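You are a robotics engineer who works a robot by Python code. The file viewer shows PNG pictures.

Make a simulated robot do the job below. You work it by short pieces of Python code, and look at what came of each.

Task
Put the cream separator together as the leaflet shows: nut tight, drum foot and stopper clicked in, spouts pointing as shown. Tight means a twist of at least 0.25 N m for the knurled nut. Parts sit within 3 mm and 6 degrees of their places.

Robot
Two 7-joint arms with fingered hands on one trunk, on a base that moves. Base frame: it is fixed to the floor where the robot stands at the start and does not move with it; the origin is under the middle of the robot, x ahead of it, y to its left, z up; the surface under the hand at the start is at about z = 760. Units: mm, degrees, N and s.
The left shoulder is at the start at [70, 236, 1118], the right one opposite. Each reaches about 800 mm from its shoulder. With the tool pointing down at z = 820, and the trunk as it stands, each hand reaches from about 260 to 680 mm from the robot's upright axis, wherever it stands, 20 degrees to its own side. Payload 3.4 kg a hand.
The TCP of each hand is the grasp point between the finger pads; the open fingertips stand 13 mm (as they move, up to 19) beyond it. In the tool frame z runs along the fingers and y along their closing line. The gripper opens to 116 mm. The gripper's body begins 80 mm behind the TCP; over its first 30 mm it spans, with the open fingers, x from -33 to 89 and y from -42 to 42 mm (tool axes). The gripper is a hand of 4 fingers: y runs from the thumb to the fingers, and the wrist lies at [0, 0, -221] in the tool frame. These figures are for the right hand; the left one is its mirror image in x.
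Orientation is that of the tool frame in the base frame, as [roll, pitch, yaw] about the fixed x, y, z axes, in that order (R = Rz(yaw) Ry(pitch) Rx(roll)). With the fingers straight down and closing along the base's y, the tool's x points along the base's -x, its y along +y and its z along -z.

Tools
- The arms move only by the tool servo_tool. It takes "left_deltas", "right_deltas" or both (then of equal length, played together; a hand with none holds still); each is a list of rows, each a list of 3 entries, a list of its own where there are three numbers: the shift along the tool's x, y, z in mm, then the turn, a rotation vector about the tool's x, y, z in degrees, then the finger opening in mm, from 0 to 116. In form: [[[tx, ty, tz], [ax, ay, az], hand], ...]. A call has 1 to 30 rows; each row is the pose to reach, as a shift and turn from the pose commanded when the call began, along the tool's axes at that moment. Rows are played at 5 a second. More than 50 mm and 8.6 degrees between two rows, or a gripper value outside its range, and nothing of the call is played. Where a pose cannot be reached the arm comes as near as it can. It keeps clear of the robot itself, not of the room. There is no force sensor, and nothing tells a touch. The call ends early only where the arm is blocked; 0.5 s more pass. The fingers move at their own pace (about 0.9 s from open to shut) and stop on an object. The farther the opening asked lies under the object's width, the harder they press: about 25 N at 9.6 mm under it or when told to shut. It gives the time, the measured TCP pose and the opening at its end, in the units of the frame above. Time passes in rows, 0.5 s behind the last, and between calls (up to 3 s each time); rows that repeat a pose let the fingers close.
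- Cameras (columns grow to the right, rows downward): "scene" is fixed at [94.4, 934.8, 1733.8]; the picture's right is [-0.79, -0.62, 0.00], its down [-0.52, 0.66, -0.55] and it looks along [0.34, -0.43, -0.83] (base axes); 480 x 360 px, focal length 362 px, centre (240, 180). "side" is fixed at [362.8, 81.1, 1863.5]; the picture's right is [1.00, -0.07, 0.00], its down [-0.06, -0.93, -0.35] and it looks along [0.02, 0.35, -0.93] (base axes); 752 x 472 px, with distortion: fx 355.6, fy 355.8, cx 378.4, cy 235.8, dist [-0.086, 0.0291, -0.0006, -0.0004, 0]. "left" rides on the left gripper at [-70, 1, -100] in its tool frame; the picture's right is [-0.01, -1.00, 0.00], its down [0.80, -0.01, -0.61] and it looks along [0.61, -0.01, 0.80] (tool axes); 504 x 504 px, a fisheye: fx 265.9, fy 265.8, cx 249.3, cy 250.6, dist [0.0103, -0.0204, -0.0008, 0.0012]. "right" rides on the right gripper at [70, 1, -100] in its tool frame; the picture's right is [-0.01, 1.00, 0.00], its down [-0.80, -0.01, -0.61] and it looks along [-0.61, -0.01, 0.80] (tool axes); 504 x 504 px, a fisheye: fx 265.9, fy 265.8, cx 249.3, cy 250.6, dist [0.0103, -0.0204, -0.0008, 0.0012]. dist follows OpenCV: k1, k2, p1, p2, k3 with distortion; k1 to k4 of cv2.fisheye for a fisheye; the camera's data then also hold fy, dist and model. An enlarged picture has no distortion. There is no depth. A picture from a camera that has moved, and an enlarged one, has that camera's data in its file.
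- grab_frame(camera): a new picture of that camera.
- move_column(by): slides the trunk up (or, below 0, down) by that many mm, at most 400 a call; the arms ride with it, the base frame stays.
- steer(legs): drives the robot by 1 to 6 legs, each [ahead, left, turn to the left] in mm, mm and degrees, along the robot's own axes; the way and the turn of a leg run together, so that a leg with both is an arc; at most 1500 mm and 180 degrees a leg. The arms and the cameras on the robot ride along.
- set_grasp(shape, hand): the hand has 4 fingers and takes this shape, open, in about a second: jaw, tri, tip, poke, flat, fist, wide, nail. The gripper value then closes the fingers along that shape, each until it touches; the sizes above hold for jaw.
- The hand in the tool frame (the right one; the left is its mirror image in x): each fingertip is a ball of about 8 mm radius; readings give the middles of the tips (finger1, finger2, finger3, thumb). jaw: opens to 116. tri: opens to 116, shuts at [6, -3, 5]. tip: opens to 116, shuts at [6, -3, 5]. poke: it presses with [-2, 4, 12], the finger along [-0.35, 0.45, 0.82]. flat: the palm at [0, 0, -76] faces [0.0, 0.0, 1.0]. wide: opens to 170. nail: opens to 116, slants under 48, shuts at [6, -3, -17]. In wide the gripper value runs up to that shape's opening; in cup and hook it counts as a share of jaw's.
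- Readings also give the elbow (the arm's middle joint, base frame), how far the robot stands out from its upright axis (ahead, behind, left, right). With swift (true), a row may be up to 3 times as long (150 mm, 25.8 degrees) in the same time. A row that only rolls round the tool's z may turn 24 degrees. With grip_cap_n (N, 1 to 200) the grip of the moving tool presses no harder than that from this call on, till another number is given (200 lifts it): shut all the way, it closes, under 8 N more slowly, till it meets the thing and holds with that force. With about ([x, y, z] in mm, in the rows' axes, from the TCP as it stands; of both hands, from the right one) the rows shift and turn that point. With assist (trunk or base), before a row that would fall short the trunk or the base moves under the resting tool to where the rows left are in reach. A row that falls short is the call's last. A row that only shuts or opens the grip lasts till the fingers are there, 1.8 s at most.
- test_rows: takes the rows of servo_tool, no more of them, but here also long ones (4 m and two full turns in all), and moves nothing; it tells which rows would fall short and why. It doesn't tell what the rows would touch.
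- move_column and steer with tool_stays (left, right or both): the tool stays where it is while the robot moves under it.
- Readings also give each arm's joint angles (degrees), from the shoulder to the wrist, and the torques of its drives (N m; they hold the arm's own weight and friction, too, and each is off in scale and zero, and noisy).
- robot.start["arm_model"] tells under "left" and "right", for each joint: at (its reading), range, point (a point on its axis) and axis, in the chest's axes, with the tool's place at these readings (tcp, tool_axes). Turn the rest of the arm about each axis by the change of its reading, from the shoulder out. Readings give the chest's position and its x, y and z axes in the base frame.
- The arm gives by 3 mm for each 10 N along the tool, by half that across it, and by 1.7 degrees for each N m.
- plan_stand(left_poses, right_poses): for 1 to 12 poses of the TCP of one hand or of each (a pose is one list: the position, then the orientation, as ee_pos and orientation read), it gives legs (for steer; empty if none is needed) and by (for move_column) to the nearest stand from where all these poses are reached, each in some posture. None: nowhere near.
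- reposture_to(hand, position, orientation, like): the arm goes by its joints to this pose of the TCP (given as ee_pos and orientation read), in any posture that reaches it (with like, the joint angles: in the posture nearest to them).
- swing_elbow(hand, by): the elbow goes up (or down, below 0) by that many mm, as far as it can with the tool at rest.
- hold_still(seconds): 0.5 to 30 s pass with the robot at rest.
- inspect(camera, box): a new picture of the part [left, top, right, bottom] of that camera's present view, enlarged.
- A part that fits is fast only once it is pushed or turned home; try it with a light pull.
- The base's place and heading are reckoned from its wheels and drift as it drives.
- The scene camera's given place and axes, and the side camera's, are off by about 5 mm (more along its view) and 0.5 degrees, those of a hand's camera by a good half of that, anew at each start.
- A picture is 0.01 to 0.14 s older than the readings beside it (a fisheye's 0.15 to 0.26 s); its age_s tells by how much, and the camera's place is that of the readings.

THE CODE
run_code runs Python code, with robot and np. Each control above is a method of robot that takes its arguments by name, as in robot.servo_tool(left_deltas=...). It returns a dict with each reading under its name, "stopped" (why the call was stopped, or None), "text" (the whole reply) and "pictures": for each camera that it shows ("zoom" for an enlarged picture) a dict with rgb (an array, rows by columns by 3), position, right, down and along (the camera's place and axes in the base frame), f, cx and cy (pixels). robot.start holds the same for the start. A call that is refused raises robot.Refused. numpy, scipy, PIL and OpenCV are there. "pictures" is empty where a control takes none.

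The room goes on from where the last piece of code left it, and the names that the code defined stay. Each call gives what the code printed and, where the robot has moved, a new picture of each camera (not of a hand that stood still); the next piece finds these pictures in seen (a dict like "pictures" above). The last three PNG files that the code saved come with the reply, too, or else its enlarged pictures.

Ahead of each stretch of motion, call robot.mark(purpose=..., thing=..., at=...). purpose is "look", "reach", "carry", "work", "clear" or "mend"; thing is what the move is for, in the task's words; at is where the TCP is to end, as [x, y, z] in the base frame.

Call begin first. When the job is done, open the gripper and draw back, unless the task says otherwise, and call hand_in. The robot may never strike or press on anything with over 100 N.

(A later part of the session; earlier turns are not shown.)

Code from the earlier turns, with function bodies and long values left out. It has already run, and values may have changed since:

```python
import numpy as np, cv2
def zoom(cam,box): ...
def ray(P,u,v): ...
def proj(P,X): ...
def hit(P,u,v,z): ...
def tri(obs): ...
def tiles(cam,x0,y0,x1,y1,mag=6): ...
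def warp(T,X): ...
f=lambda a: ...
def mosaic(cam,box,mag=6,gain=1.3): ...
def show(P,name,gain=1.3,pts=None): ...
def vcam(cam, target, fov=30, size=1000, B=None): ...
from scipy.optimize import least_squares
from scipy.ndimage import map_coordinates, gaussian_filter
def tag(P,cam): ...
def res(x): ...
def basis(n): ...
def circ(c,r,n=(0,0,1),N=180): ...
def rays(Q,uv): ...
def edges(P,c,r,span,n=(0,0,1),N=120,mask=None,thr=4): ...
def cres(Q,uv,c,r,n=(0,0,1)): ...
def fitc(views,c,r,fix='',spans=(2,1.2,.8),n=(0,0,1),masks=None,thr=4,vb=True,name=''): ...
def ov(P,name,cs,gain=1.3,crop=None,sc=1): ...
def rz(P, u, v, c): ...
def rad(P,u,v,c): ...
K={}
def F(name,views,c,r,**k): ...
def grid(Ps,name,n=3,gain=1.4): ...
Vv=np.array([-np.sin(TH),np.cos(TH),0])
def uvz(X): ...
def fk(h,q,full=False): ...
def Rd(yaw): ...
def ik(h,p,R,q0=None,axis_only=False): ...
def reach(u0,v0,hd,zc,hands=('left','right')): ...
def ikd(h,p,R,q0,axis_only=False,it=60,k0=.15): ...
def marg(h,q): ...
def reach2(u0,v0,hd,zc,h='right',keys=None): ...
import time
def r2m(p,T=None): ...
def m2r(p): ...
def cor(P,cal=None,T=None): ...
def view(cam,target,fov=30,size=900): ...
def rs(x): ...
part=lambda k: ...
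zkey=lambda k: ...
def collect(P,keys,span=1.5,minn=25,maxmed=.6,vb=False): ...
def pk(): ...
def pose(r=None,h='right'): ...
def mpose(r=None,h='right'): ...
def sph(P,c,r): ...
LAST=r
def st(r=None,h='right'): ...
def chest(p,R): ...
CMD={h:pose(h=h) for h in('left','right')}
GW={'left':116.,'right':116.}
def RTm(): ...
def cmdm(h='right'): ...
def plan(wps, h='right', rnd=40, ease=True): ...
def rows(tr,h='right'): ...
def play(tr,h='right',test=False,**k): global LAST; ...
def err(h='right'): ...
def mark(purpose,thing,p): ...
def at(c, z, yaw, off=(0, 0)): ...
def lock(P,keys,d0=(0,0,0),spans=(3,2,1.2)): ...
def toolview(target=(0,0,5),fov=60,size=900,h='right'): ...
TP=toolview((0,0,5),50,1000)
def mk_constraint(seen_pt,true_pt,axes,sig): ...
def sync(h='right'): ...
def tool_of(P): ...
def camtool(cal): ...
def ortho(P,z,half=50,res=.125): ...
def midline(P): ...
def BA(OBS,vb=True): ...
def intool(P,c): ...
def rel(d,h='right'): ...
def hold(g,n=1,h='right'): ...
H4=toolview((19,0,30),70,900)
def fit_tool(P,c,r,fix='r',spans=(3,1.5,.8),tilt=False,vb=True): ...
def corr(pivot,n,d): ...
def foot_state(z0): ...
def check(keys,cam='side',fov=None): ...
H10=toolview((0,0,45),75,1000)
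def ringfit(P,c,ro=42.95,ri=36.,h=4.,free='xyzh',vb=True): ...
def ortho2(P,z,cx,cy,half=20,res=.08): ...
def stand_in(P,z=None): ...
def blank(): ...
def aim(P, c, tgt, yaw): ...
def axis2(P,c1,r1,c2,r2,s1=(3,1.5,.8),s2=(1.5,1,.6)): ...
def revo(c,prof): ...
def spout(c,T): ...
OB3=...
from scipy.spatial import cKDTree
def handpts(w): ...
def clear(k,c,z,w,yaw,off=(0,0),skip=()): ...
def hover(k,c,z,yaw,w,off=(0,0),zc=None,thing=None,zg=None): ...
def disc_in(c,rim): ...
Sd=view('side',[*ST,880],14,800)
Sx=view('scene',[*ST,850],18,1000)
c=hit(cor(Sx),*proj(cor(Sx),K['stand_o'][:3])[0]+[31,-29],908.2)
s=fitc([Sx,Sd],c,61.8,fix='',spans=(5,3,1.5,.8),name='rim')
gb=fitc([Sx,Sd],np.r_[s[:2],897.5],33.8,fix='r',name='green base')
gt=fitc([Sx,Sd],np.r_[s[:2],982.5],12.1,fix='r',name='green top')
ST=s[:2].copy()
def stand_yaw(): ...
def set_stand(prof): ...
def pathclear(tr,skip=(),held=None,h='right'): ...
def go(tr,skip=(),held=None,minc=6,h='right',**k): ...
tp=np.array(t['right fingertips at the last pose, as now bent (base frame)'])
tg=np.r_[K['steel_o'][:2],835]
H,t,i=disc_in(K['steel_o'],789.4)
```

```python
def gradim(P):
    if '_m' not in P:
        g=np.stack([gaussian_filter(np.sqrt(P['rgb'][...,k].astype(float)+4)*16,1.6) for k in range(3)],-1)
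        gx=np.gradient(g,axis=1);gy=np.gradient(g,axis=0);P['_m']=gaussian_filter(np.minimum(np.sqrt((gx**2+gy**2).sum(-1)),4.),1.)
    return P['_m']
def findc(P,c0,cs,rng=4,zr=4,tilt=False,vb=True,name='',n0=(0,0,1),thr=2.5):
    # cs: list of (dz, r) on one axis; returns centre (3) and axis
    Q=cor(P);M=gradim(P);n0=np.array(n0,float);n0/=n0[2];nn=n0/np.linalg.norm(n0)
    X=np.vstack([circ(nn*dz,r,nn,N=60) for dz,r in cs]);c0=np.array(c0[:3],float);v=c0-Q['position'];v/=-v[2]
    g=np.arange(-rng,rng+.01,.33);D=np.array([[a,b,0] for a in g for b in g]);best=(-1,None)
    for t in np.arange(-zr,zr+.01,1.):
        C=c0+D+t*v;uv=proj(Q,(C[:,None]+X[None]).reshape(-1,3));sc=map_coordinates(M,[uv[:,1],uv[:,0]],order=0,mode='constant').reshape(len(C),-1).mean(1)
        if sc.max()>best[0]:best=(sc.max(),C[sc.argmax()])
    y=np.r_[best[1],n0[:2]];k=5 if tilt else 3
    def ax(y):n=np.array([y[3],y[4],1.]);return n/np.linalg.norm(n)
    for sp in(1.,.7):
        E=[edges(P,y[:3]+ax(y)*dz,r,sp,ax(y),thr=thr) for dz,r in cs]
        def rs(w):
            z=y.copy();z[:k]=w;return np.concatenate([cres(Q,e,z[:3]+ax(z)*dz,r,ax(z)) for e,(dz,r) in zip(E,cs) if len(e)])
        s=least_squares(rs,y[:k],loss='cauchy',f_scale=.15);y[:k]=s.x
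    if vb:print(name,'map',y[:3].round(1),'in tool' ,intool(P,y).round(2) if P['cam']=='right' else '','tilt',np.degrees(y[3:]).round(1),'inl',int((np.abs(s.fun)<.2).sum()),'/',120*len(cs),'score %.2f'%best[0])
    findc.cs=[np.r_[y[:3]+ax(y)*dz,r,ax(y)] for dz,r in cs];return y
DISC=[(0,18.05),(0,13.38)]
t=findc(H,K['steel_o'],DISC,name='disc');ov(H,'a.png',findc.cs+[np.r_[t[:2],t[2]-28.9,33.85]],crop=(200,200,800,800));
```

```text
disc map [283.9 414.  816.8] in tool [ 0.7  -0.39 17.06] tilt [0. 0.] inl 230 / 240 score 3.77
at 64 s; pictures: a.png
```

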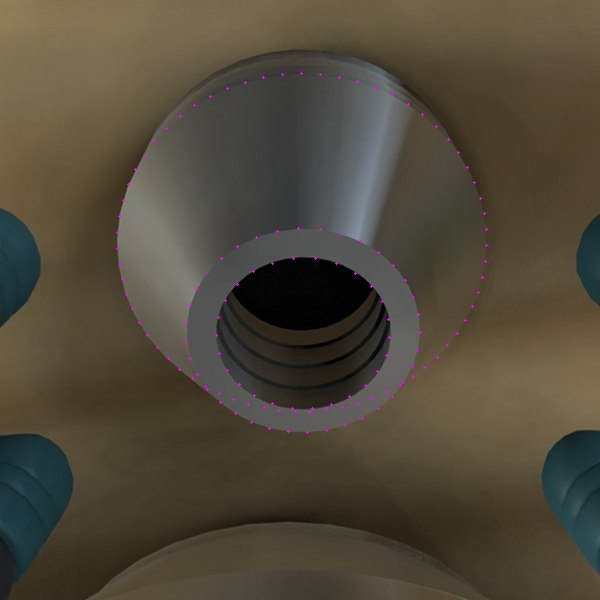

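```python
def grip_disc(H,t,yaw,thing,zr=5.3,w=68,cap=8,lift=42):
    g=aim(H,t,(.4,.3,zr-28.9),yaw);mark('reach',thing,g)
    tr=plan([(g,yaw,w,14)]);tr+=[(tr[-1][0],tr[-1][1],40.)]
    play(tr,grip_cap_n=cap);return g
g=grip_disc(H,t,188,'steel disc')
H=toolview((0,0,0),60,1000);p,R=tool_of(H);t=findc(H,p+R@[.4,.3,-23.6],DISC,name='gripped')
mark('carry','steel disc',np.r_[ST,933])
go(plan([(g+[0,0,45],None,None,18)]),skip=('steel',))
H=toolview((0,0,0),70,1000);p,R=tool_of(H);t=findc(H,p+R@[.4,.3,-23.6],DISC,name='lifted',tilt=True)
ov(H,'a.png',findc.cs+[np.r_[t[:2],t[2]-28.9,33.85]],crop=(150,100,850,800));
```

```text
t 66.7 stop None map [286.8 415.7 796.3] rpy [-179.9    0.  -172.1] w 46.4 [[18.3, 30.5, 4.0], [-19.0, 30.0, 3.5], [-18.4, -31.8, 3.4], [19.2, -30.0, 4.1]] q [58.8, 69.9, -105.9, 133.8, 48.2, -67.4, 25.4] chest [-60.1, 369.8, 1219.7]
   meas-cmd [0.46 0.07 2.  ] [-0.05 -0.02 -0.07] rows 5
gripped map [278.6 415.4 822.1] in tool [  6.26   0.89 -27.83] tilt [0. 0.] inl 27 / 240 score 1.55
clearance {'tank': (27.1, 0)}
t 68.0 stop None map [286.7 415.3 838.9] rpy [-179.9    0.  -172.1] w 43.1 [[19.0, 29.4, 5.4], [-18.6, 29.4, 3.4], [-19.0, -29.2, 3.8], [19.2, -28.9, 4.7]] q [62.4, 74.4, -102.3, 140.5, 53.9, -72.4, 23.8] chest [-59.8, 370.0, 1219.7]
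   meas-cmd [ 0.34 -0.29 -0.4 ] [-0.05 -0.02 -0.07] rows 3
lifted map [283.2 413.  865. ] in tool [  3.94  -1.72 -27.07] tilt [-1.1 -0.7] inl 37 / 240 score 1.71
at 68 s; pictures: scene, right, side, a.png
```

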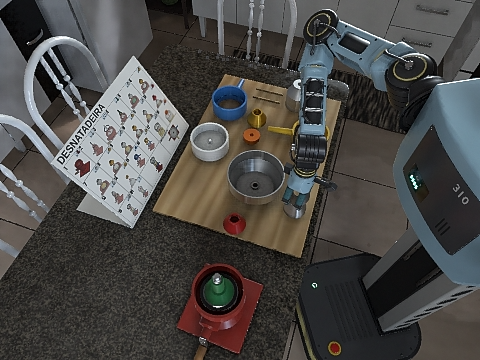

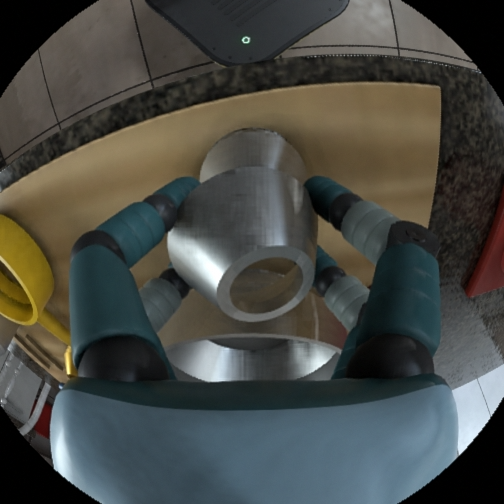

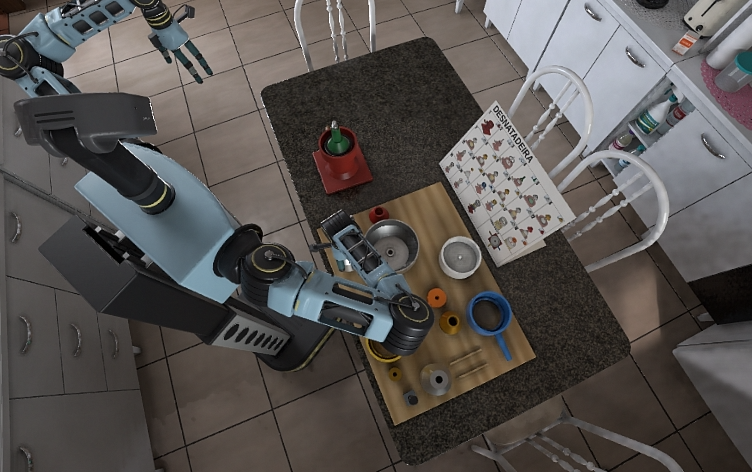

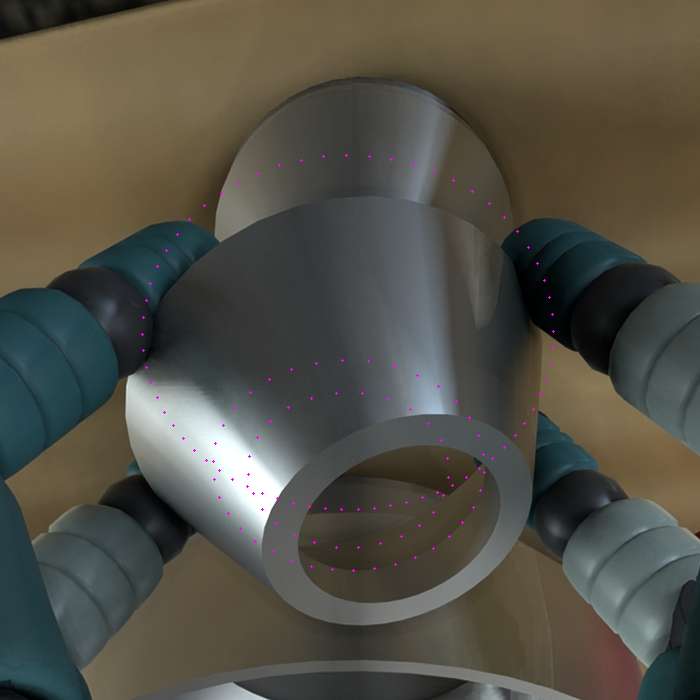

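```python
uv=np.array([(465,414),(532,480),(500,552),(430,608),(350,625),(290,603),(262,545),(300,475),(380,425)],float)+[150,100]
uvi=np.array([(435,445),(500,500),(460,565),(370,603),(298,553),(340,478)],float)+[150,100]
uvr=np.array([(380,196),(300,206),(220,243),(155,305),(450,213),(505,248),(126,400)],float)+[150,100]
Q=cor(H)
def rs(y):
    n=np.r_[y[3:],1];n/=np.linalg.norm(n);return np.r_[cres(Q,uv,y[:3],18.05,n),cres(Q,uvi,y[:3],13.38,n),cres(Q,uvr[:-1],y[:3]-28.9*n,33.85,n)]
s=least_squares(rs,np.r_[p+R@[0,5,-30],0,0],loss='soft_l1',f_scale=.3);y=s.x;print(s.fun.round(1))
y=findc(H,y[:3],DISC,rng=1.5,zr=2,tilt=True,n0=(y[3],y[4],1));n=np.r_[y[3:],1];n/=np.linalg.norm(n)
print('axis in tool',(R.T@n).round(2),'rim centre',intool(H,y[:3]-28.9*n).round(1))
rim=np.array([intool(H,q) for q in circ(y[:3]-28.9*n,33.85,n,360)])
for tp in LAST['right_fingertips']:
    d=np.linalg.norm(rim-tp,axis=1);print(tp,d.min().round(1),(rim[d.argmin()]-tp).round(1))
ov(H,'a.png',findc.cs+[np.r_[y[:3]-28.9*n,33.85,n]],crop=(150,100,850,800));
```

```text
[ 0.3  0.1 -0.9 -0.   0.3 -0.1  0.2 -0.2 -0.2  0.2  0.2 -0.4  0.4  0.4
  0.1 -0.  -0.3 -0.3 -0.   0.   0.7]
 map [285.  420.1 872.2] in tool [  1.16   5.05 -34.32] tilt [-2.4 14.3] inl 234 / 240 score 3.68
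axis in tool [ 0.01  0.25 -0.97] rim centre [ 0.9 -2.  -6.3]
[19.0, 29.4, 5.4] 5.4 [-2.1 -2.6 -4.3]
[-18.6, 29.4, 3.4] 4.7 [ 2.2 -3.2 -2.7]
[-19.0, -29.2, 3.8] 16.9 [ -1.9   2.1 -16.6]
[19.2, -28.9, 4.7] 17.6 [  2.5   0.9 -17.4]
at 68 s; pictures: a.png
```

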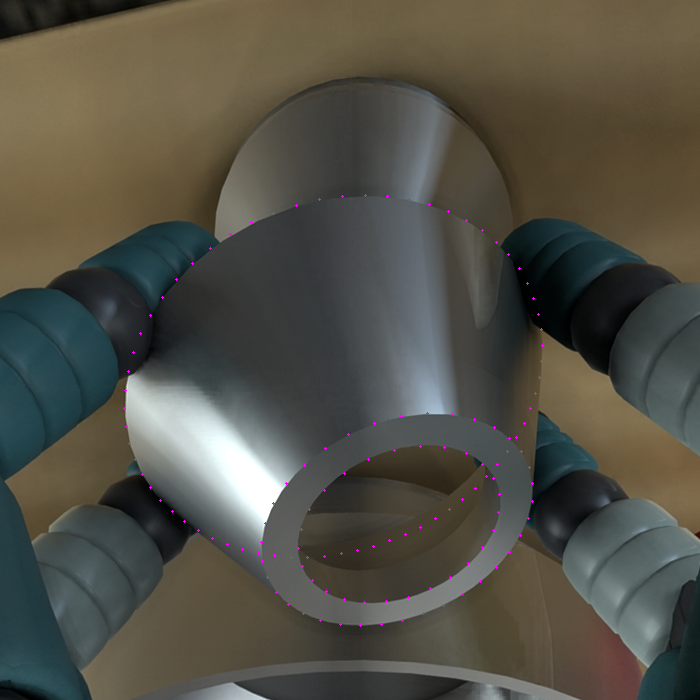

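```python
axt=R.T@n;ct=intool(H,y)
def level(axt,yaw):
    R0=Rd(yaw);a=R0@axt;k=np.cross(a,[0,0,1.]);return cv2.Rodrigues(k/np.linalg.norm(k)*np.arccos(a[2]))[0]@R0
RL=level(axt,188);held=circ(ct-28.9*axt,34,axt,40)
tg=np.r_[ST,1062]-RL@ct;p0=cmdm()[0];print(tg)
mark('carry','steel disc',tg-[0,0,90])
tr=plan([(p0+[0,90,50],188,None,32),(tg+[0,-110,8],RL,None,38),(tg+[0,0,8],RL,None,32),(tg,RL,None,15)],rnd=[50,50,8])
go(tr,held=held,skip=('steel',))
STAND=[(0,55.75),(0,61.8)]
H=toolview((0,0,30),80,1200);p,R=tool_of(H);y=findc(H,p+R@ct,DISC,tilt=True,n0=R@axt,name='disc');cs=findc.cs;s=findc(H,K['stand_o'],STAND,rng=5,name='stand');print((y[:3]-s[:3]).round(2))
ov(H,'a.png',cs+findc.cs,crop=(200,100,1000,1000));
```

```text
[ 281.20206134  776.54329386 1027.48127882]
clearance {'tank': (19.0, 0), 'stand': (15.8, 13)}
t 71.5 stop None map [ 282.7  776.  1028.3] rpy [ 166.    -0.5 -171.9] w 41.1 [[18.8, 26.9, 5.3], [-20.1, 27.0, 5.4], [-19.4, -30.8, 4.3], [17.8, -30.1, 5.2]] q [87.0, 16.8, -81.1, 81.1, 82.7, -83.6, 14.9] chest [-59.7, 371.4, 1216.6]
   meas-cmd [ 1.47 -0.5   0.85] [-0.17  0.03  0.08] rows 14
disc map [ 272.1  774.  1064.9] in tool [  9.4    7.73 -38.25] tilt [2.7 1.1] inl 56 / 240 score 2.87
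stand map [278.3 774.3 907.9] in tool [  1.91 -31.38 113.77] tilt [0. 0.] inl 155 / 240 score 3.05
[ -6.22  -0.2  157.02]
at 72 s; pictures: scene, right, side, a.png
```

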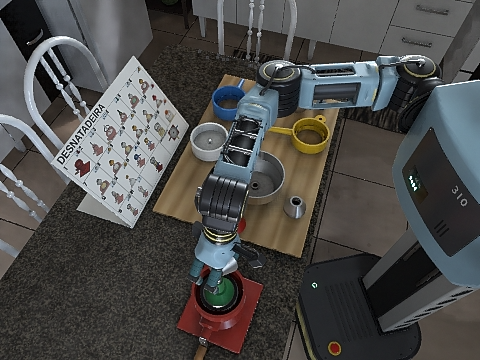

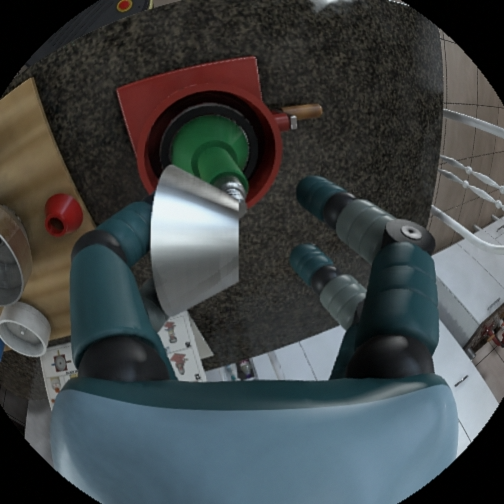

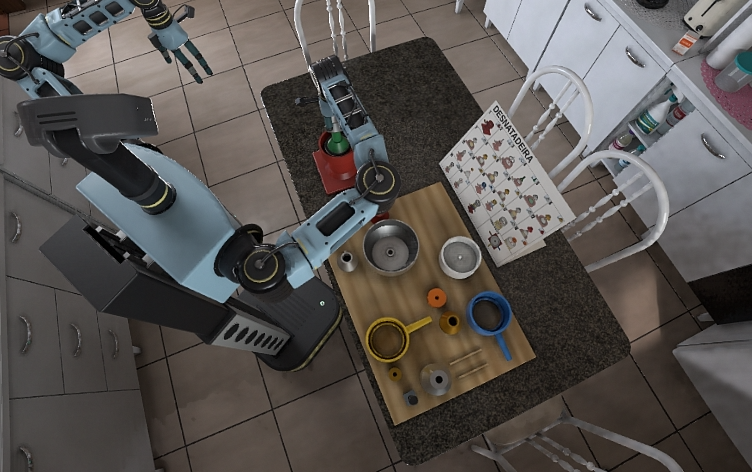

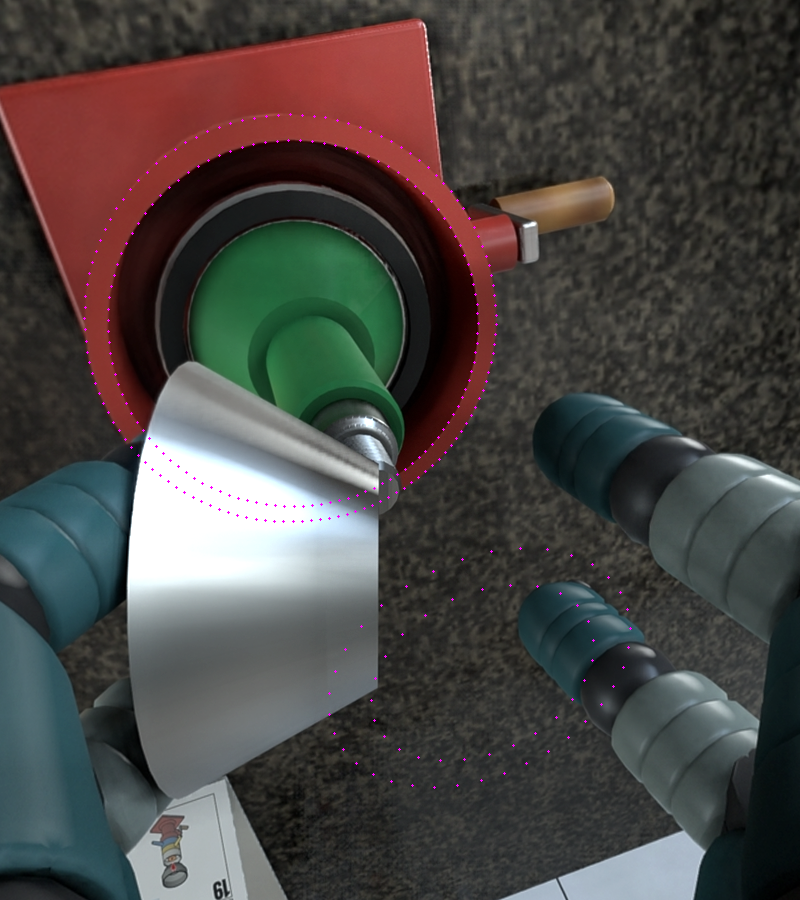

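```python
H2_=toolview((0,-15,-20),70,1000)
o=np.array([200,100.])
uvr=np.array([(188,362),(160,400),(137,480),(128,590),(135,700),(150,770),(170,797)],float)+o
uvt=np.array([(378,462),(378,688)],float)+o
sil=np.array([(230,382),(300,420),(360,452),(220,771),(290,734),(350,702)],float)+o
Q=cor(H);p,R=tool_of(H)
def model(y):
    n=R@np.array([y[3],1,y[4]]);n/=np.linalg.norm(n);c=p+R@y[:3];return c,n
def dpoly(pts,poly): return np.array([np.linalg.norm(poly-q,axis=1).min() for q in pts])
def rs(y):
    c,n=model(y);a=proj(Q,circ(c,33.85,n,720));b=proj(Q,circ(c+28.9*n,18.05,n,720));hull=cv2.convexHull(np.vstack([a,b]).astype(np.float32))
    pts=np.vstack([uvr,sil,uvt,np.array([(378,520),(378,620)])+o])
    return np.array([cv2.pointPolygonTest(hull,(float(u),float(v)),True) for u,v in pts])
s=least_squares(rs,[0,-38,-20,0,0],diff_step=None,x_scale=[1,1,1,.02,.02],method='trf',jac='3-point') 
from scipy.optimize import minimize
s=minimize(lambda y:(rs(y*[1,1,1,.02,.02])**2).sum(),[0,-38,-20,0,0],method='Powell');yy=s.x*[1,1,1,.02,.02];print(yy.round(2),rs(yy).round(1))
c,n=model(yy);print('rim centre map',c.round(1),'axis map',n.round(2))
Sx=view('scene',c,12,700);Sd=view('side',c,10,700);cs=[np.r_[c,33.85,n],np.r_[c+28.9*n,18.05,n]]
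grid([ov(Sx,None,cs),ov(Sd,None,cs)],'a.png',2);ov(H2_,'b.png',cs);
```

```text
[ 1.00e-02 -3.47e+01 -3.29e+00 -3.00e-02  2.00e-02] [ 0.1  0.8 -1.1 -0.1  1.6 -0.5 -1.7  1.6  0.5 -0.9  2.9  1.1 -0.3 -1.
 -1.9  0.3 -0.6]
rim centre map [ 285.6  743.1 1020.6] axis map [-0.1   0.97  0.22]
at 72 s; pictures: a.png, b.png
```

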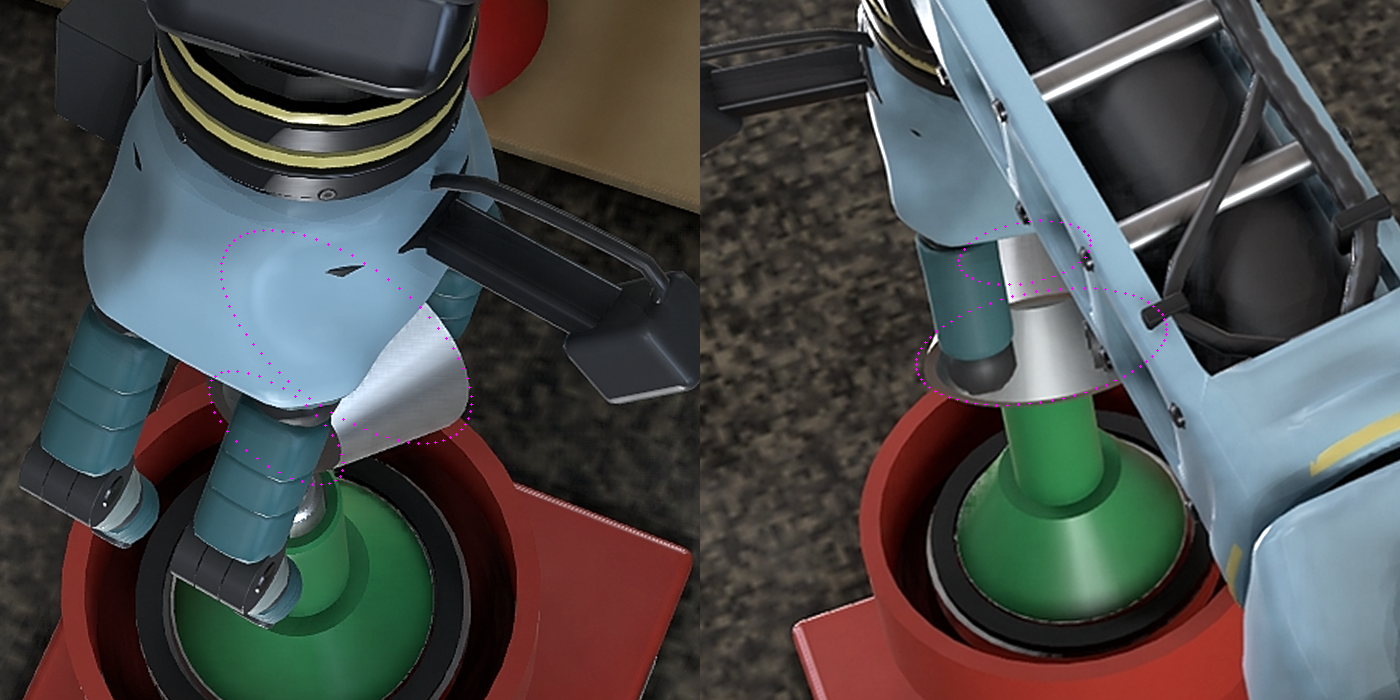

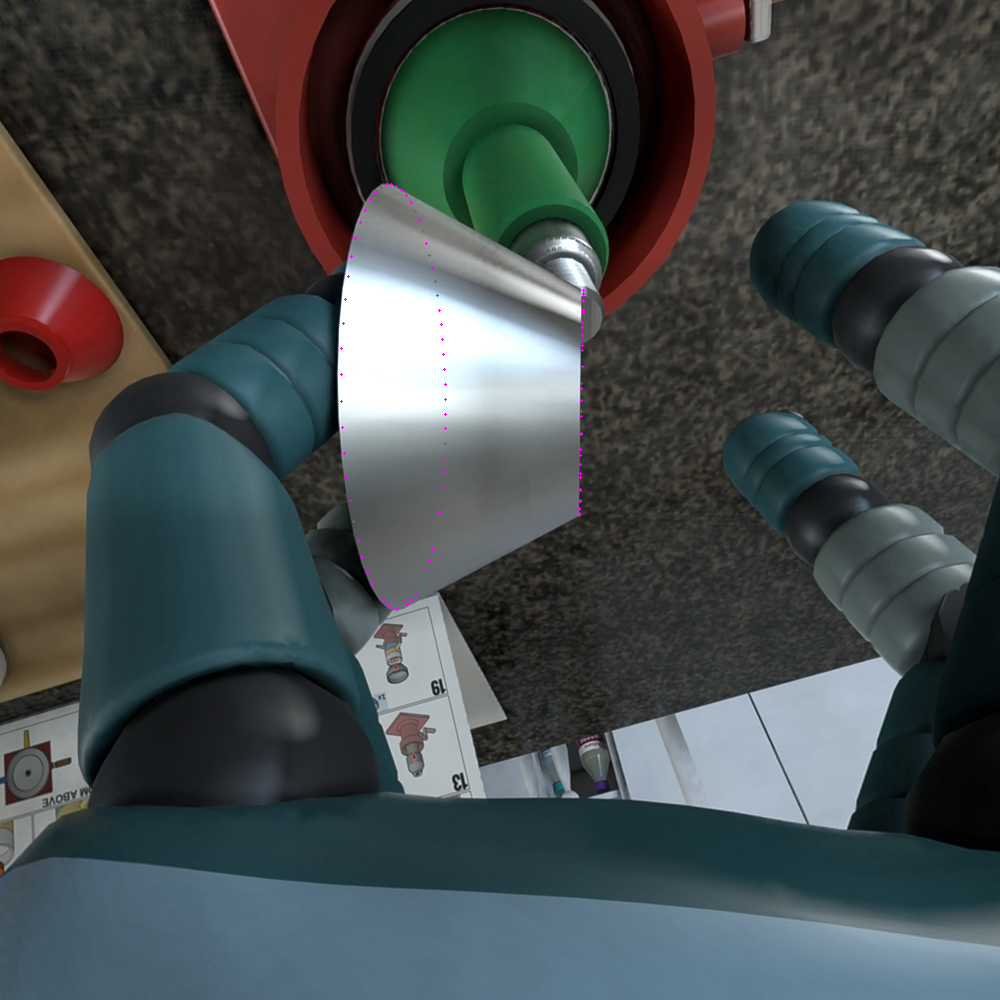

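```python
def onplane(P,u,v,x=19):
    p,R=tool_of(P);Q=cor(P);o=R.T@(Q['position']-p);d=R.T@ray(Q,u,v);return (o+d*(x-o[0])/d[0])[1:].round(1)
Sx=view('scene',[*ST,880],14,800);print(findc(Sx,K['stand_o'],STAND,zr=0,name='stand')[:2]-ST)
ims=[]
for P in(H2_,H10,H4):
    p,R=tool_of(P);ys=np.arange(-90,20.01,.2);zs=np.arange(-85,25.01,.2)
    X=p+np.stack([np.full((len(zs),len(ys)),19.),*np.meshgrid(ys,zs)],-1)@R.T;Q=cor(P);Q['rgb']=P['rgb']
    im=np.clip(warp([Q],X)*1.5,0,255).astype(np.uint8).copy()
    for k in range(0,551,50):im[min(550,k+25),::4]=255;im[::4,k]=255
    ims.append(im)
grid(ims,'a.png',3)
print('w39',onplane(TP,118,388),onplane(TP,893,388))
print('w41 now',onplane(H,868,588),onplane(H2_,180,465),onplane(H2_,240,830))
print('w92',onplane(H10,160,530),onplane(H10,872,525),onplane(H10,25,690))
print('w12',onplane(H4,295,535),onplane(H4,625,535),onplane(H4,100,655))
```

```text
stand map [280.9 772.9 908.2] in tool  tilt [0. 0.] inl 162 / 240 score 3.03
[0.06498988 0.01536154]
w39 [-35.9 -10.9] [ 36.3 -11.7]
w41 now [ 35.8 -10.7] [-49.5 -41.7] [-26.3 -81. ]
w92 [-53.8 -12.8] [ 54.2 -13.1] [-51.9 -47.1]
w12 [-26.1 -10.1] [ 25.3 -11. ] [-42.2 -38.6]
at 72 s; pictures: a.png
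```

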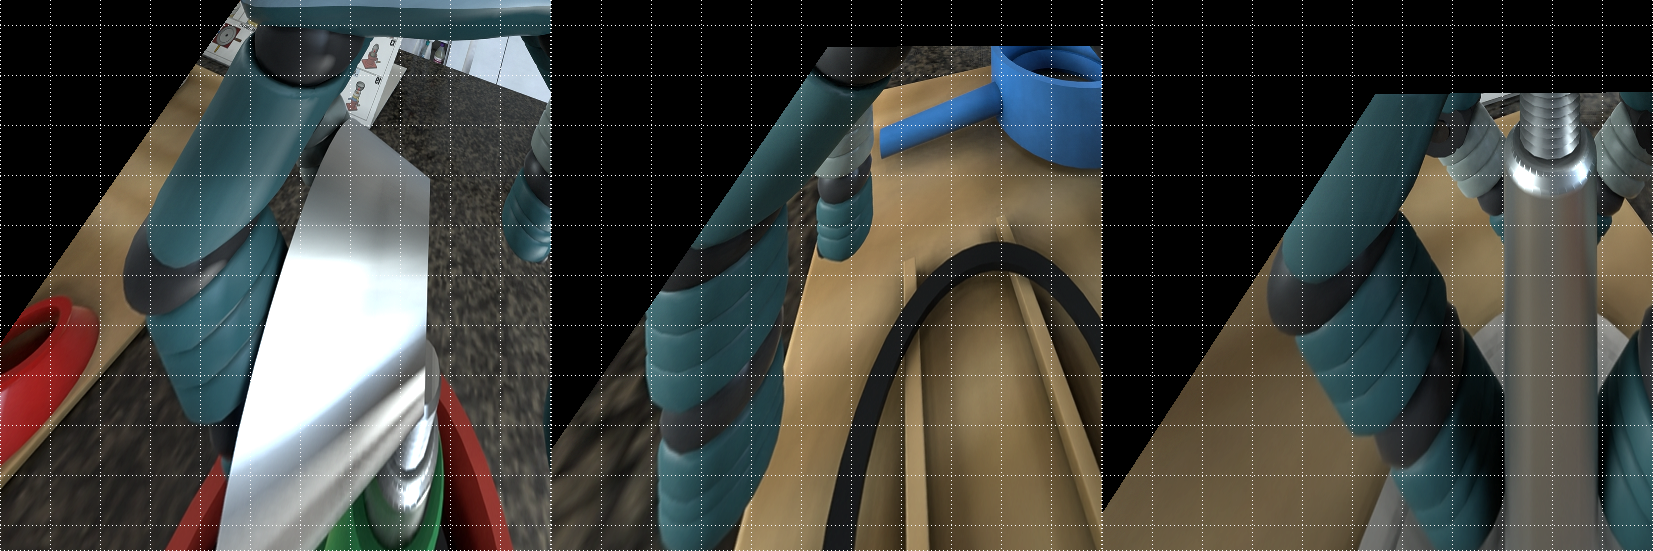

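```python
p0,R0=cmdm();mark('mend','steel disc',rel([0,-11.5,0]))
tr=[(rel([0,-d,0]),R0,w) for d,w in[(2,34),(5,28),(8,22),(11.5,15),(11.5,15),(11.5,8)]]
play(tr,grip_cap_n=8)
H=toolview((0,0,-5),75,1000);show(H,'a.png')
```

```text
t 73.4 stop None map [ 283.1  764.9 1024.7] rpy [ 165.9   -0.5 -172. ] w 21.0 [[18.4, 10.2, 1.3], [-19.4, 11.3, 2.8], [-19.2, -15.2, 2.9], [17.7, -16.8, 3.0]] q [86.5, 19.3, -81.9, 85.0, 82.5, -82.7, 16.3] chest [-59.1, 369.4, 1219.0]
   meas-cmd [ 0.32 -0.57  0.08] [-0.07  0.04 -0.02] rows 6
at 73 s; pictures: scene, right, side, a.png
```

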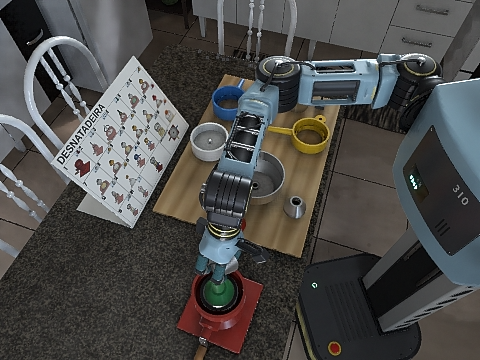

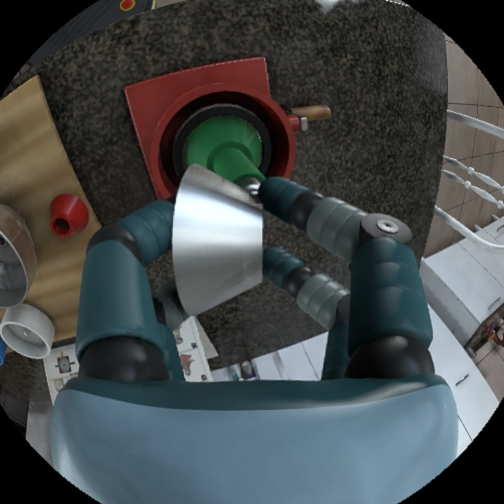

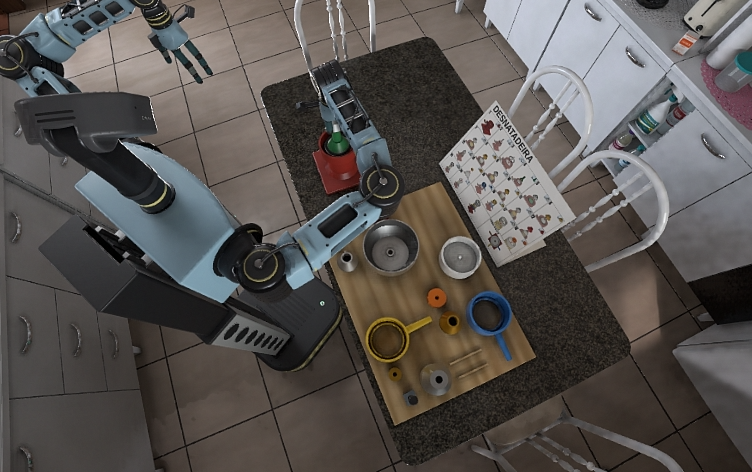

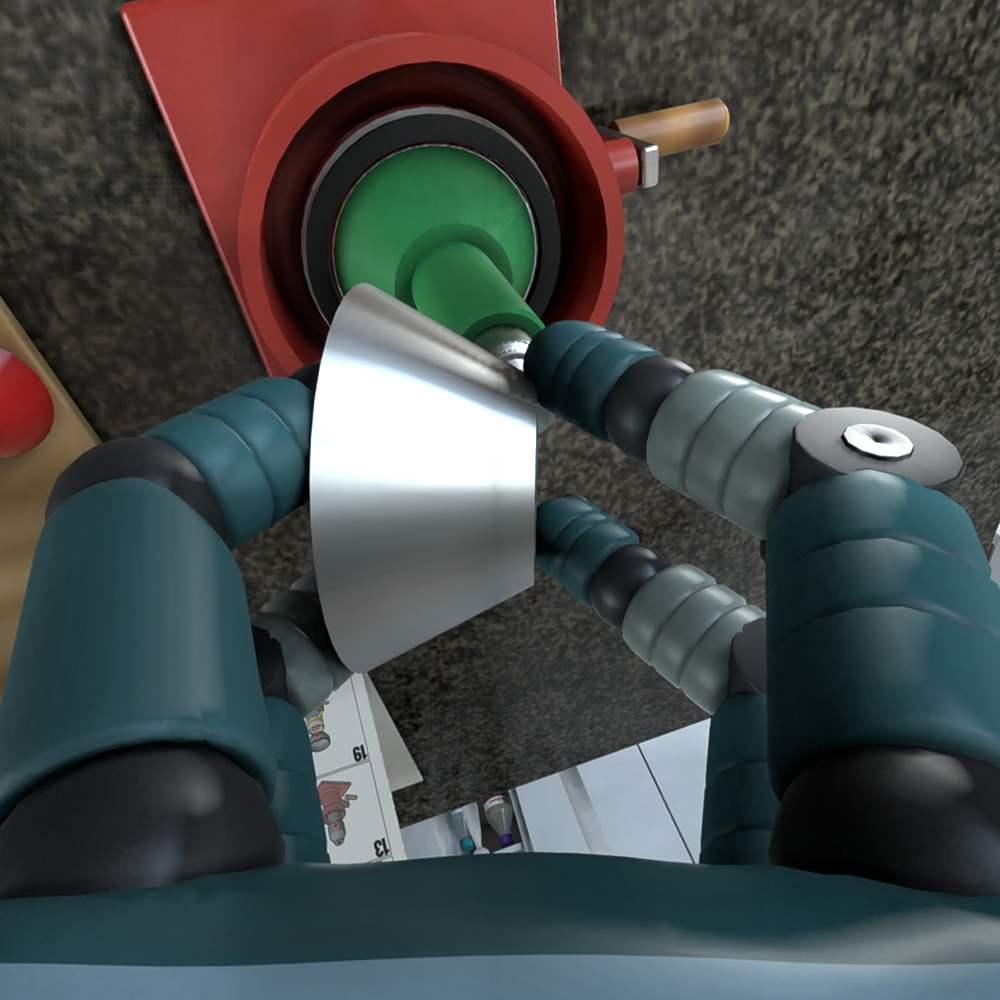

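```python
def hullfit(P,y0,vb=True):
    # y: rim centre in tool (3), axis in tool = (a, cos b, -sin b)
    Q=cor(P);p,R=tool_of(P);gradim(P);edges(P,p,10,1);g=P['_g']
    def mod(y):
        n=np.array([y[3]*.02,np.cos(y[4]*.02),-np.sin(y[4]*.02)]);n/=np.linalg.norm(n);return p+R@y[:3],R@n
    def hull(y):
        c,n=mod(y);a=proj(Q,circ(c,33.85,n,360));b=proj(Q,circ(c+28.9*n,18.05,n,360));X=np.vstack([a,b])
        from scipy.spatial import ConvexHull
        h=ConvexHull(X);return X[h.vertices],h.equations
    y=np.array(y0,float)
    for sp in(14,7,3):
        V,eq=hull(y);V2=np.roll(V,-1,0);L=np.linalg.norm(V2-V,axis=1);cs=np.r_[0,np.cumsum(L)];s=np.arange(0,cs[-1],7);i=np.searchsorted(cs,s,'right')-1
        X=V[i]+(V2-V)[i]*((s-cs[i])/L[i])[:,None];T=(V2-V)[i]/L[i][:,None];N=np.c_[T[:,1],-T[:,0]];t=np.linspace(-sp,sp,41)
        uv=X[:,None]+t[None,:,None]*N[:,None];I=np.stack([map_coordinates(g[...,k],[uv[...,1],uv[...,0]],order=1) for k in range(3)],-1)
        G=np.linalg.norm(np.gradient(I,axis=1),axis=2)/(t[1]-t[0]);j=G.argmax(1);ok=(j>0)&(j<40)&(G.max(1)>3);E=uv[np.arange(len(j)),j][ok]
        def rs(y):
            V,eq=hull(y);return (E@eq[:,:2].T+eq[:,2]).max(1)
        r=least_squares(rs,y,loss='cauchy',f_scale=1.,diff_step=None);y=r.x
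    c,n=mod(y);hullfit.cs=[np.r_[c,33.85,n],np.r_[c+28.9*n,18.05,n]]
    if vb:print('rim centre in tool',y[:3].round(1),'axis in tool',(R.T@n).round(3),'map',c.round(1),n.round(3),'inl',int((abs(r.fun)<1.2).sum()),len(E))
    return y,c,n
yh,c,n=hullfit(H,[0,-24.3,-3.3,0,0])
p0,R0=cmdm();mark('mend','steel disc',p0+[0,0,35])
play(plan([(p0+[0,-3,35],None,None,12)],ease=False))
H=toolview((0,0,-5),75,1000);yh,c,n=hullfit(H,yh);ov(H,'a.png',hullfit.cs,crop=(150,150,850,850));
```

```text
rim centre in tool [ -0.  -24.3  -3. ] axis in tool [ 0.011  0.998 -0.057] map [ 285.7  741.  1021.3] [-0.144  0.943  0.299] inl 135 146
t 75.0 stop None map [ 281.9  762.5 1058.5] rpy [ 165.8   -0.5 -171.9] w 20.3 [[18.4, 10.2, 1.3], [-18.8, 10.6, 3.1], [-19.4, -13.1, 3.4], [17.7, -16.8, 3.0]] q [89.2, 19.4, -79.3, 85.3, 84.6, -86.3, 16.5] chest [-59.8, 369.8, 1219.5]
   meas-cmd [-0.81 -0.03 -1.11] [0.03 0.06 0.08] rows 3
rim centre in tool [ -0.2 -24.   -2.8] axis in tool [ 0.019  0.998 -0.053] map [ 285.3  738.8 1054.1] [-0.151  0.943  0.297] inl 135 145
at 75 s; pictures: scene, right, side, a.png
```

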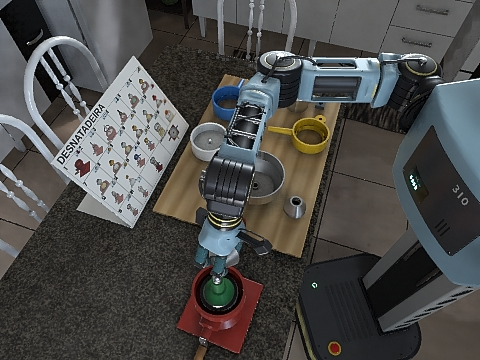

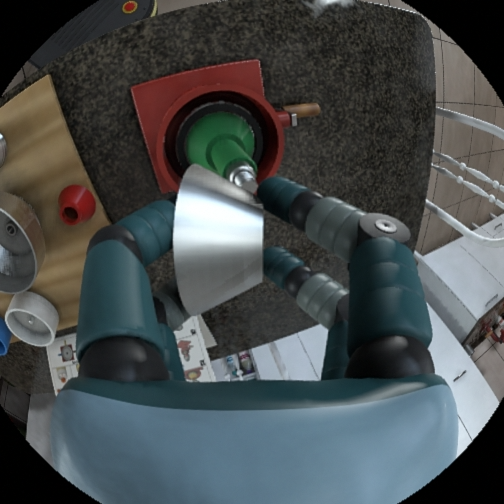

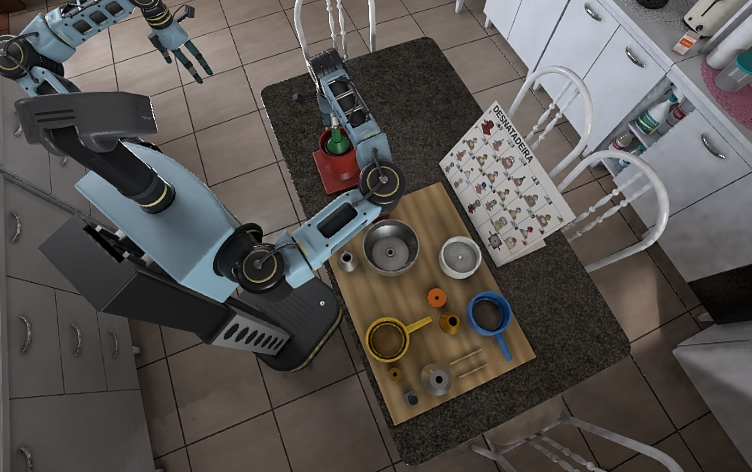

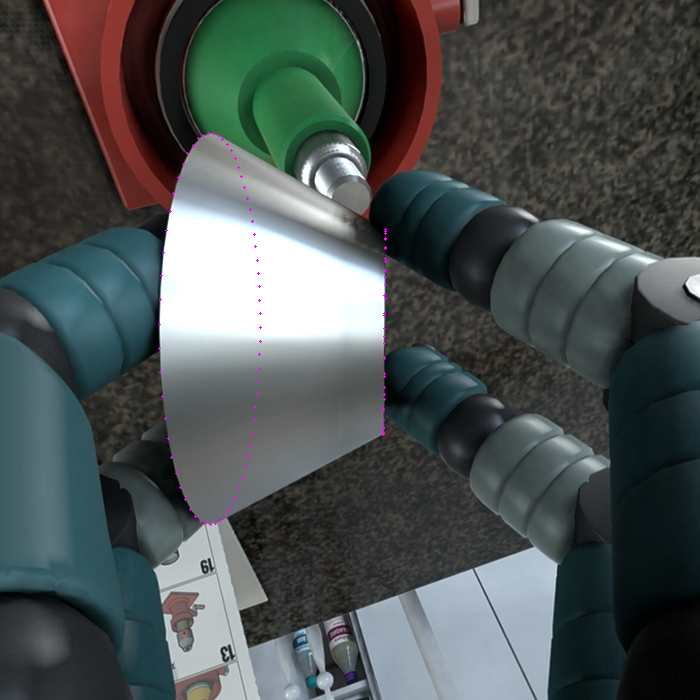

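```python
POLY=np.array([(33.85,0),(18.05,28.9),(13.38,28.9),(13.38,22.4),(17.7,22.4),(30,0)])
POST=np.array([(0,0),(5,0),(6,-1),(6,-14),(7.3,-14),(8.3,-15.5),(8.3,-25),(10.6,-25),(12.1,-26.5),(12.1,-81),(18,-81),(33.85,-110),(0,-110)],float)
def sdf(poly,X):
    a=poly;b=np.roll(poly,-1,0);e=b-a;d=X[...,None,:]-a;t=np.clip((d*e).sum(-1)/(e*e).sum(-1),0,1);v=d-t[...,None]*e;L=np.linalg.norm(v,axis=-1);j=L.argmin(-1)
    v=np.take_along_axis(v,j[...,None,None],-2)[...,0,:];L=L.min(-1)
    y=X[...,1:2];cr=((a[:,1]>y)!=(b[:,1]>y))&(X[...,0:1]<a[:,0]+(y-a[:,1])*e[:,0]/np.where(e[:,1]==0,1e-9,e[:,1]));sg=np.where(cr.sum(-1)%2==1,-1.,1.)
    return sg*L,sg[...,None]*v/np.maximum(L,1e-9)[...,None]
def fing(w):
    T=np.array([w/2+8,4.]);D=np.array([np.interp(w,[12,40,92],[25.5,36,54]),np.interp(w,[12,40,92],[-10.5,-11,-13])]);Kn=np.array([np.interp(w,[12,40,92],[42,49.5,52]),np.interp(w,[12,40,92],[-38.6,-41,-47])])
    P=[T+(D-T)*t for t in np.linspace(0,1,7)]+[D+(Kn-D)*t for t in np.linspace(0,1,9)[1:]];r=np.r_[np.linspace(7,8.7,7),np.linspace(8.9,10,8)]
    P=np.array(P);return np.vstack([P*[-1,1],P]),np.r_[r,r]
def t2w(th): return np.array([[np.cos(th),np.sin(th)],[np.sin(th),-np.cos(th)]])
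def simrel(keys,mu,mu2,dY,dZ,dt=4e-4,snap=None):
    # keys: (t, TCP Y, TCP Z, tilt deg, w)
    keys=np.array(keys,float);N=len(mu);off=np.c_[dY,dZ];th=np.radians(keys[0,3]);ph=np.full(N,np.pi/2-th-np.radians(3))
    A=lambda ph:np.c_[np.sin(ph),np.cos(ph)]
    c=keys[0,1:3]+t2w(th)@[-22.5,-2.8]+off+14*A(ph);v=np.zeros((N,2));om=np.zeros(N);k=6e5;cd=250;I=330
    DP=np.vstack([POLY,POLY*[-1,1]]);PP=np.vstack([POST[1:9],POST[1:9]*[-1,1]]);nf=30;st=np.zeros((N,nf+len(DP)+len(PP)));mus=np.c_[np.repeat(mu[:,None],nf,1),np.repeat(mu2[:,None],len(DP)+len(PP),1)]
    Fp=None;fm=np.zeros(N);out=[]
    for it in range(int(keys[-1,0]/dt)):
        t=it*dt;Y,Z,th,w=[np.interp(t,keys[:,0],keys[:,i]) for i in(1,2,3,4)];Fl,r=fing(w);Fw=np.array([Y,Z])+Fl@t2w(np.radians(th)).T;vf=np.zeros_like(Fw) if Fp is None else (Fw-Fp)/dt;Fp=Fw
        a=A(ph);b=np.c_[a[:,1],-a[:,0]];o=c-14*a
        X=Fw[None]+off[:,None];d=X-o[:,None];s_=(d*a[:,None]).sum(-1);e=(d*b[:,None]).sum(-1);rho=np.hypot(19,e);L,g=sdf(POLY,np.stack([rho,s_],-1))
        n1=-((g[...,0]*e/rho)[...,None]*b[:,None]+g[...,1:2]*a[:,None]);pen1=r-L;x1=X+n1*L[...,None]
        x2=o[:,None]+DP[None,:,0:1]*b[:,None]+DP[None,:,1:2]*a[:,None];L,g=sdf(POST,np.stack([np.abs(x2[...,0]),x2[...,1]],-1));n2=np.stack([g[...,0]*np.sign(x2[...,0]),g[...,1]],-1);pen2=-L
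        x3=np.repeat(PP[None],N,0);d=x3-o[:,None];e=(d*b[:,None]).sum(-1);L,g=sdf(POLY,np.stack([np.abs(e),(d*a[:,None]).sum(-1)],-1));n3=-((g[...,0]*np.sign(e))[...,None]*b[:,None]+g[...,1:2]*a[:,None]);pen3=-L
        x=np.concatenate([x1,x2,x3],1);n=np.concatenate([n1,n2,n3],1);pen=np.concatenate([pen1,pen2,pen3],1);rr=x-c[:,None]
        vr=v[:,None]+om[:,None,None]*np.stack([rr[...,1],-rr[...,0]],-1);vr[:,:nf]-=vf
        kk=np.r_[np.full(nf,k/6),np.full(len(DP)+len(PP),k)]
        fn=np.where(pen>0,np.maximum(kk*pen-cd*kk/k*(vr*n).sum(-1),0),0);tn=np.stack([n[...,1],-n[...,0]],-1);tn/=np.maximum(np.linalg.norm(tn,axis=-1),1e-6)[...,None];vt=(vr*tn).sum(-1)
        st=np.clip(st-kk*.5*vt*dt,-mus*fn,mus*fn);ft=np.clip(st-cd*.3*kk/k*vt,-mus*fn,mus*fn);Fc=fn[...,None]*n+ft[...,None]*tn
        v+=dt*(Fc.sum(1)+[0,-9810]);om+=dt*(rr[...,1]*Fc[...,0]-rr[...,0]*Fc[...,1]).sum(1)/I;c=c+v*dt;ph=ph+om*dt
        if t>.3:fm=np.maximum(fm,pen1.max(1))
        if snap and it%int(snap/dt)==0:out.append((Fw.copy(),r,x2.copy()))
    return c-14*A(ph),np.degrees(ph),fm,out
def tcp_for(pt_tool,world,th): return np.array(world,float)-t2w(np.radians(th))@np.array(pt_tool,float)
def mkkeys(th0,zh,seq):
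    P0=tcp_for((1.55,-4.2),(0,zh),th0);ks=[(0,*P0,th0,17)];tip0=P0+t2w(np.radians(th0))@[-16.5,4]
    for t,dy,dz,th,w in seq:ks.append((t,*tcp_for((-(w/2+8),4),tip0+[dy,dz],th),th,w))
    return ks
mu=np.repeat([.3,.6,1.1],4);mu2=np.repeat([.3,.4,.6],4);dY=np.tile([0,2,-2,0.],3);dZ=np.tile([0,-2,2,3.],3)
def draw(out,idx,name):
    ims=[]
    for j in idx:
        for Fw,r,x2 in out:
            im=np.full((330,260,3),255,np.uint8);f_=lambda X:np.round(np.c_[150+X[:,0]*1.7,110-X[:,1]*1.7]).astype(np.int32)
            for q,rr in zip(f_(Fw+[dY[j],dZ[j]]),r):cv2.circle(im,tuple(map(int,q)),int(rr*1.7),(0,150,170),1)
            for sg in(1,-1):cv2.fillPoly(im,[f_(POST*[sg,1])],(120,190,120))
            cv2.fillPoly(im,[f_(x2[j,:6])],(200,0,0));cv2.fillPoly(im,[f_(x2[j,6:])],(200,0,0));ims.append(im)
    grid(ims,name,len(out))
t0=time.time()
KA=mkkeys(62,-11,[(.4,0,0,62,40),(1.0,-8,-10,40,60),(1.6,-25,-18,18,70),(2.0,-45,-15,8,70),(2.4,-45,-15,8,70)])
o_,ph,fm,out=simrel(KA,mu,mu2,dY,dZ,snap=.35);print(np.c_[o_,ph,fm].round(1),time.time()-t0);draw(out,[0,4,8],'a.png')
```

```text
[[ -9.9 -52.3  26.7   0.3]
 [-10.1 -52.2  27.2   0.3]
 [-10.1 -52.2  27.3   0.3]
 [-10.  -52.2  27.    0.4]
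 [-10.  -52.2  27.1   0.3]
 [ -9.7 -52.4  25.7   0.3]
 [ -9.8 -52.3  26.3   0.2]
 [ -9.9 -52.3  26.4   0.3]
 [-10.3 -52.   28.1   0.4]
 [ -9.8 -52.3  26.3   0.4]
 [-10.4 -51.9  28.5   0.1]
 [-10.1 -52.1  27.5   0.2]] 5.190607309341431
at 75 s; pictures: a.png
```

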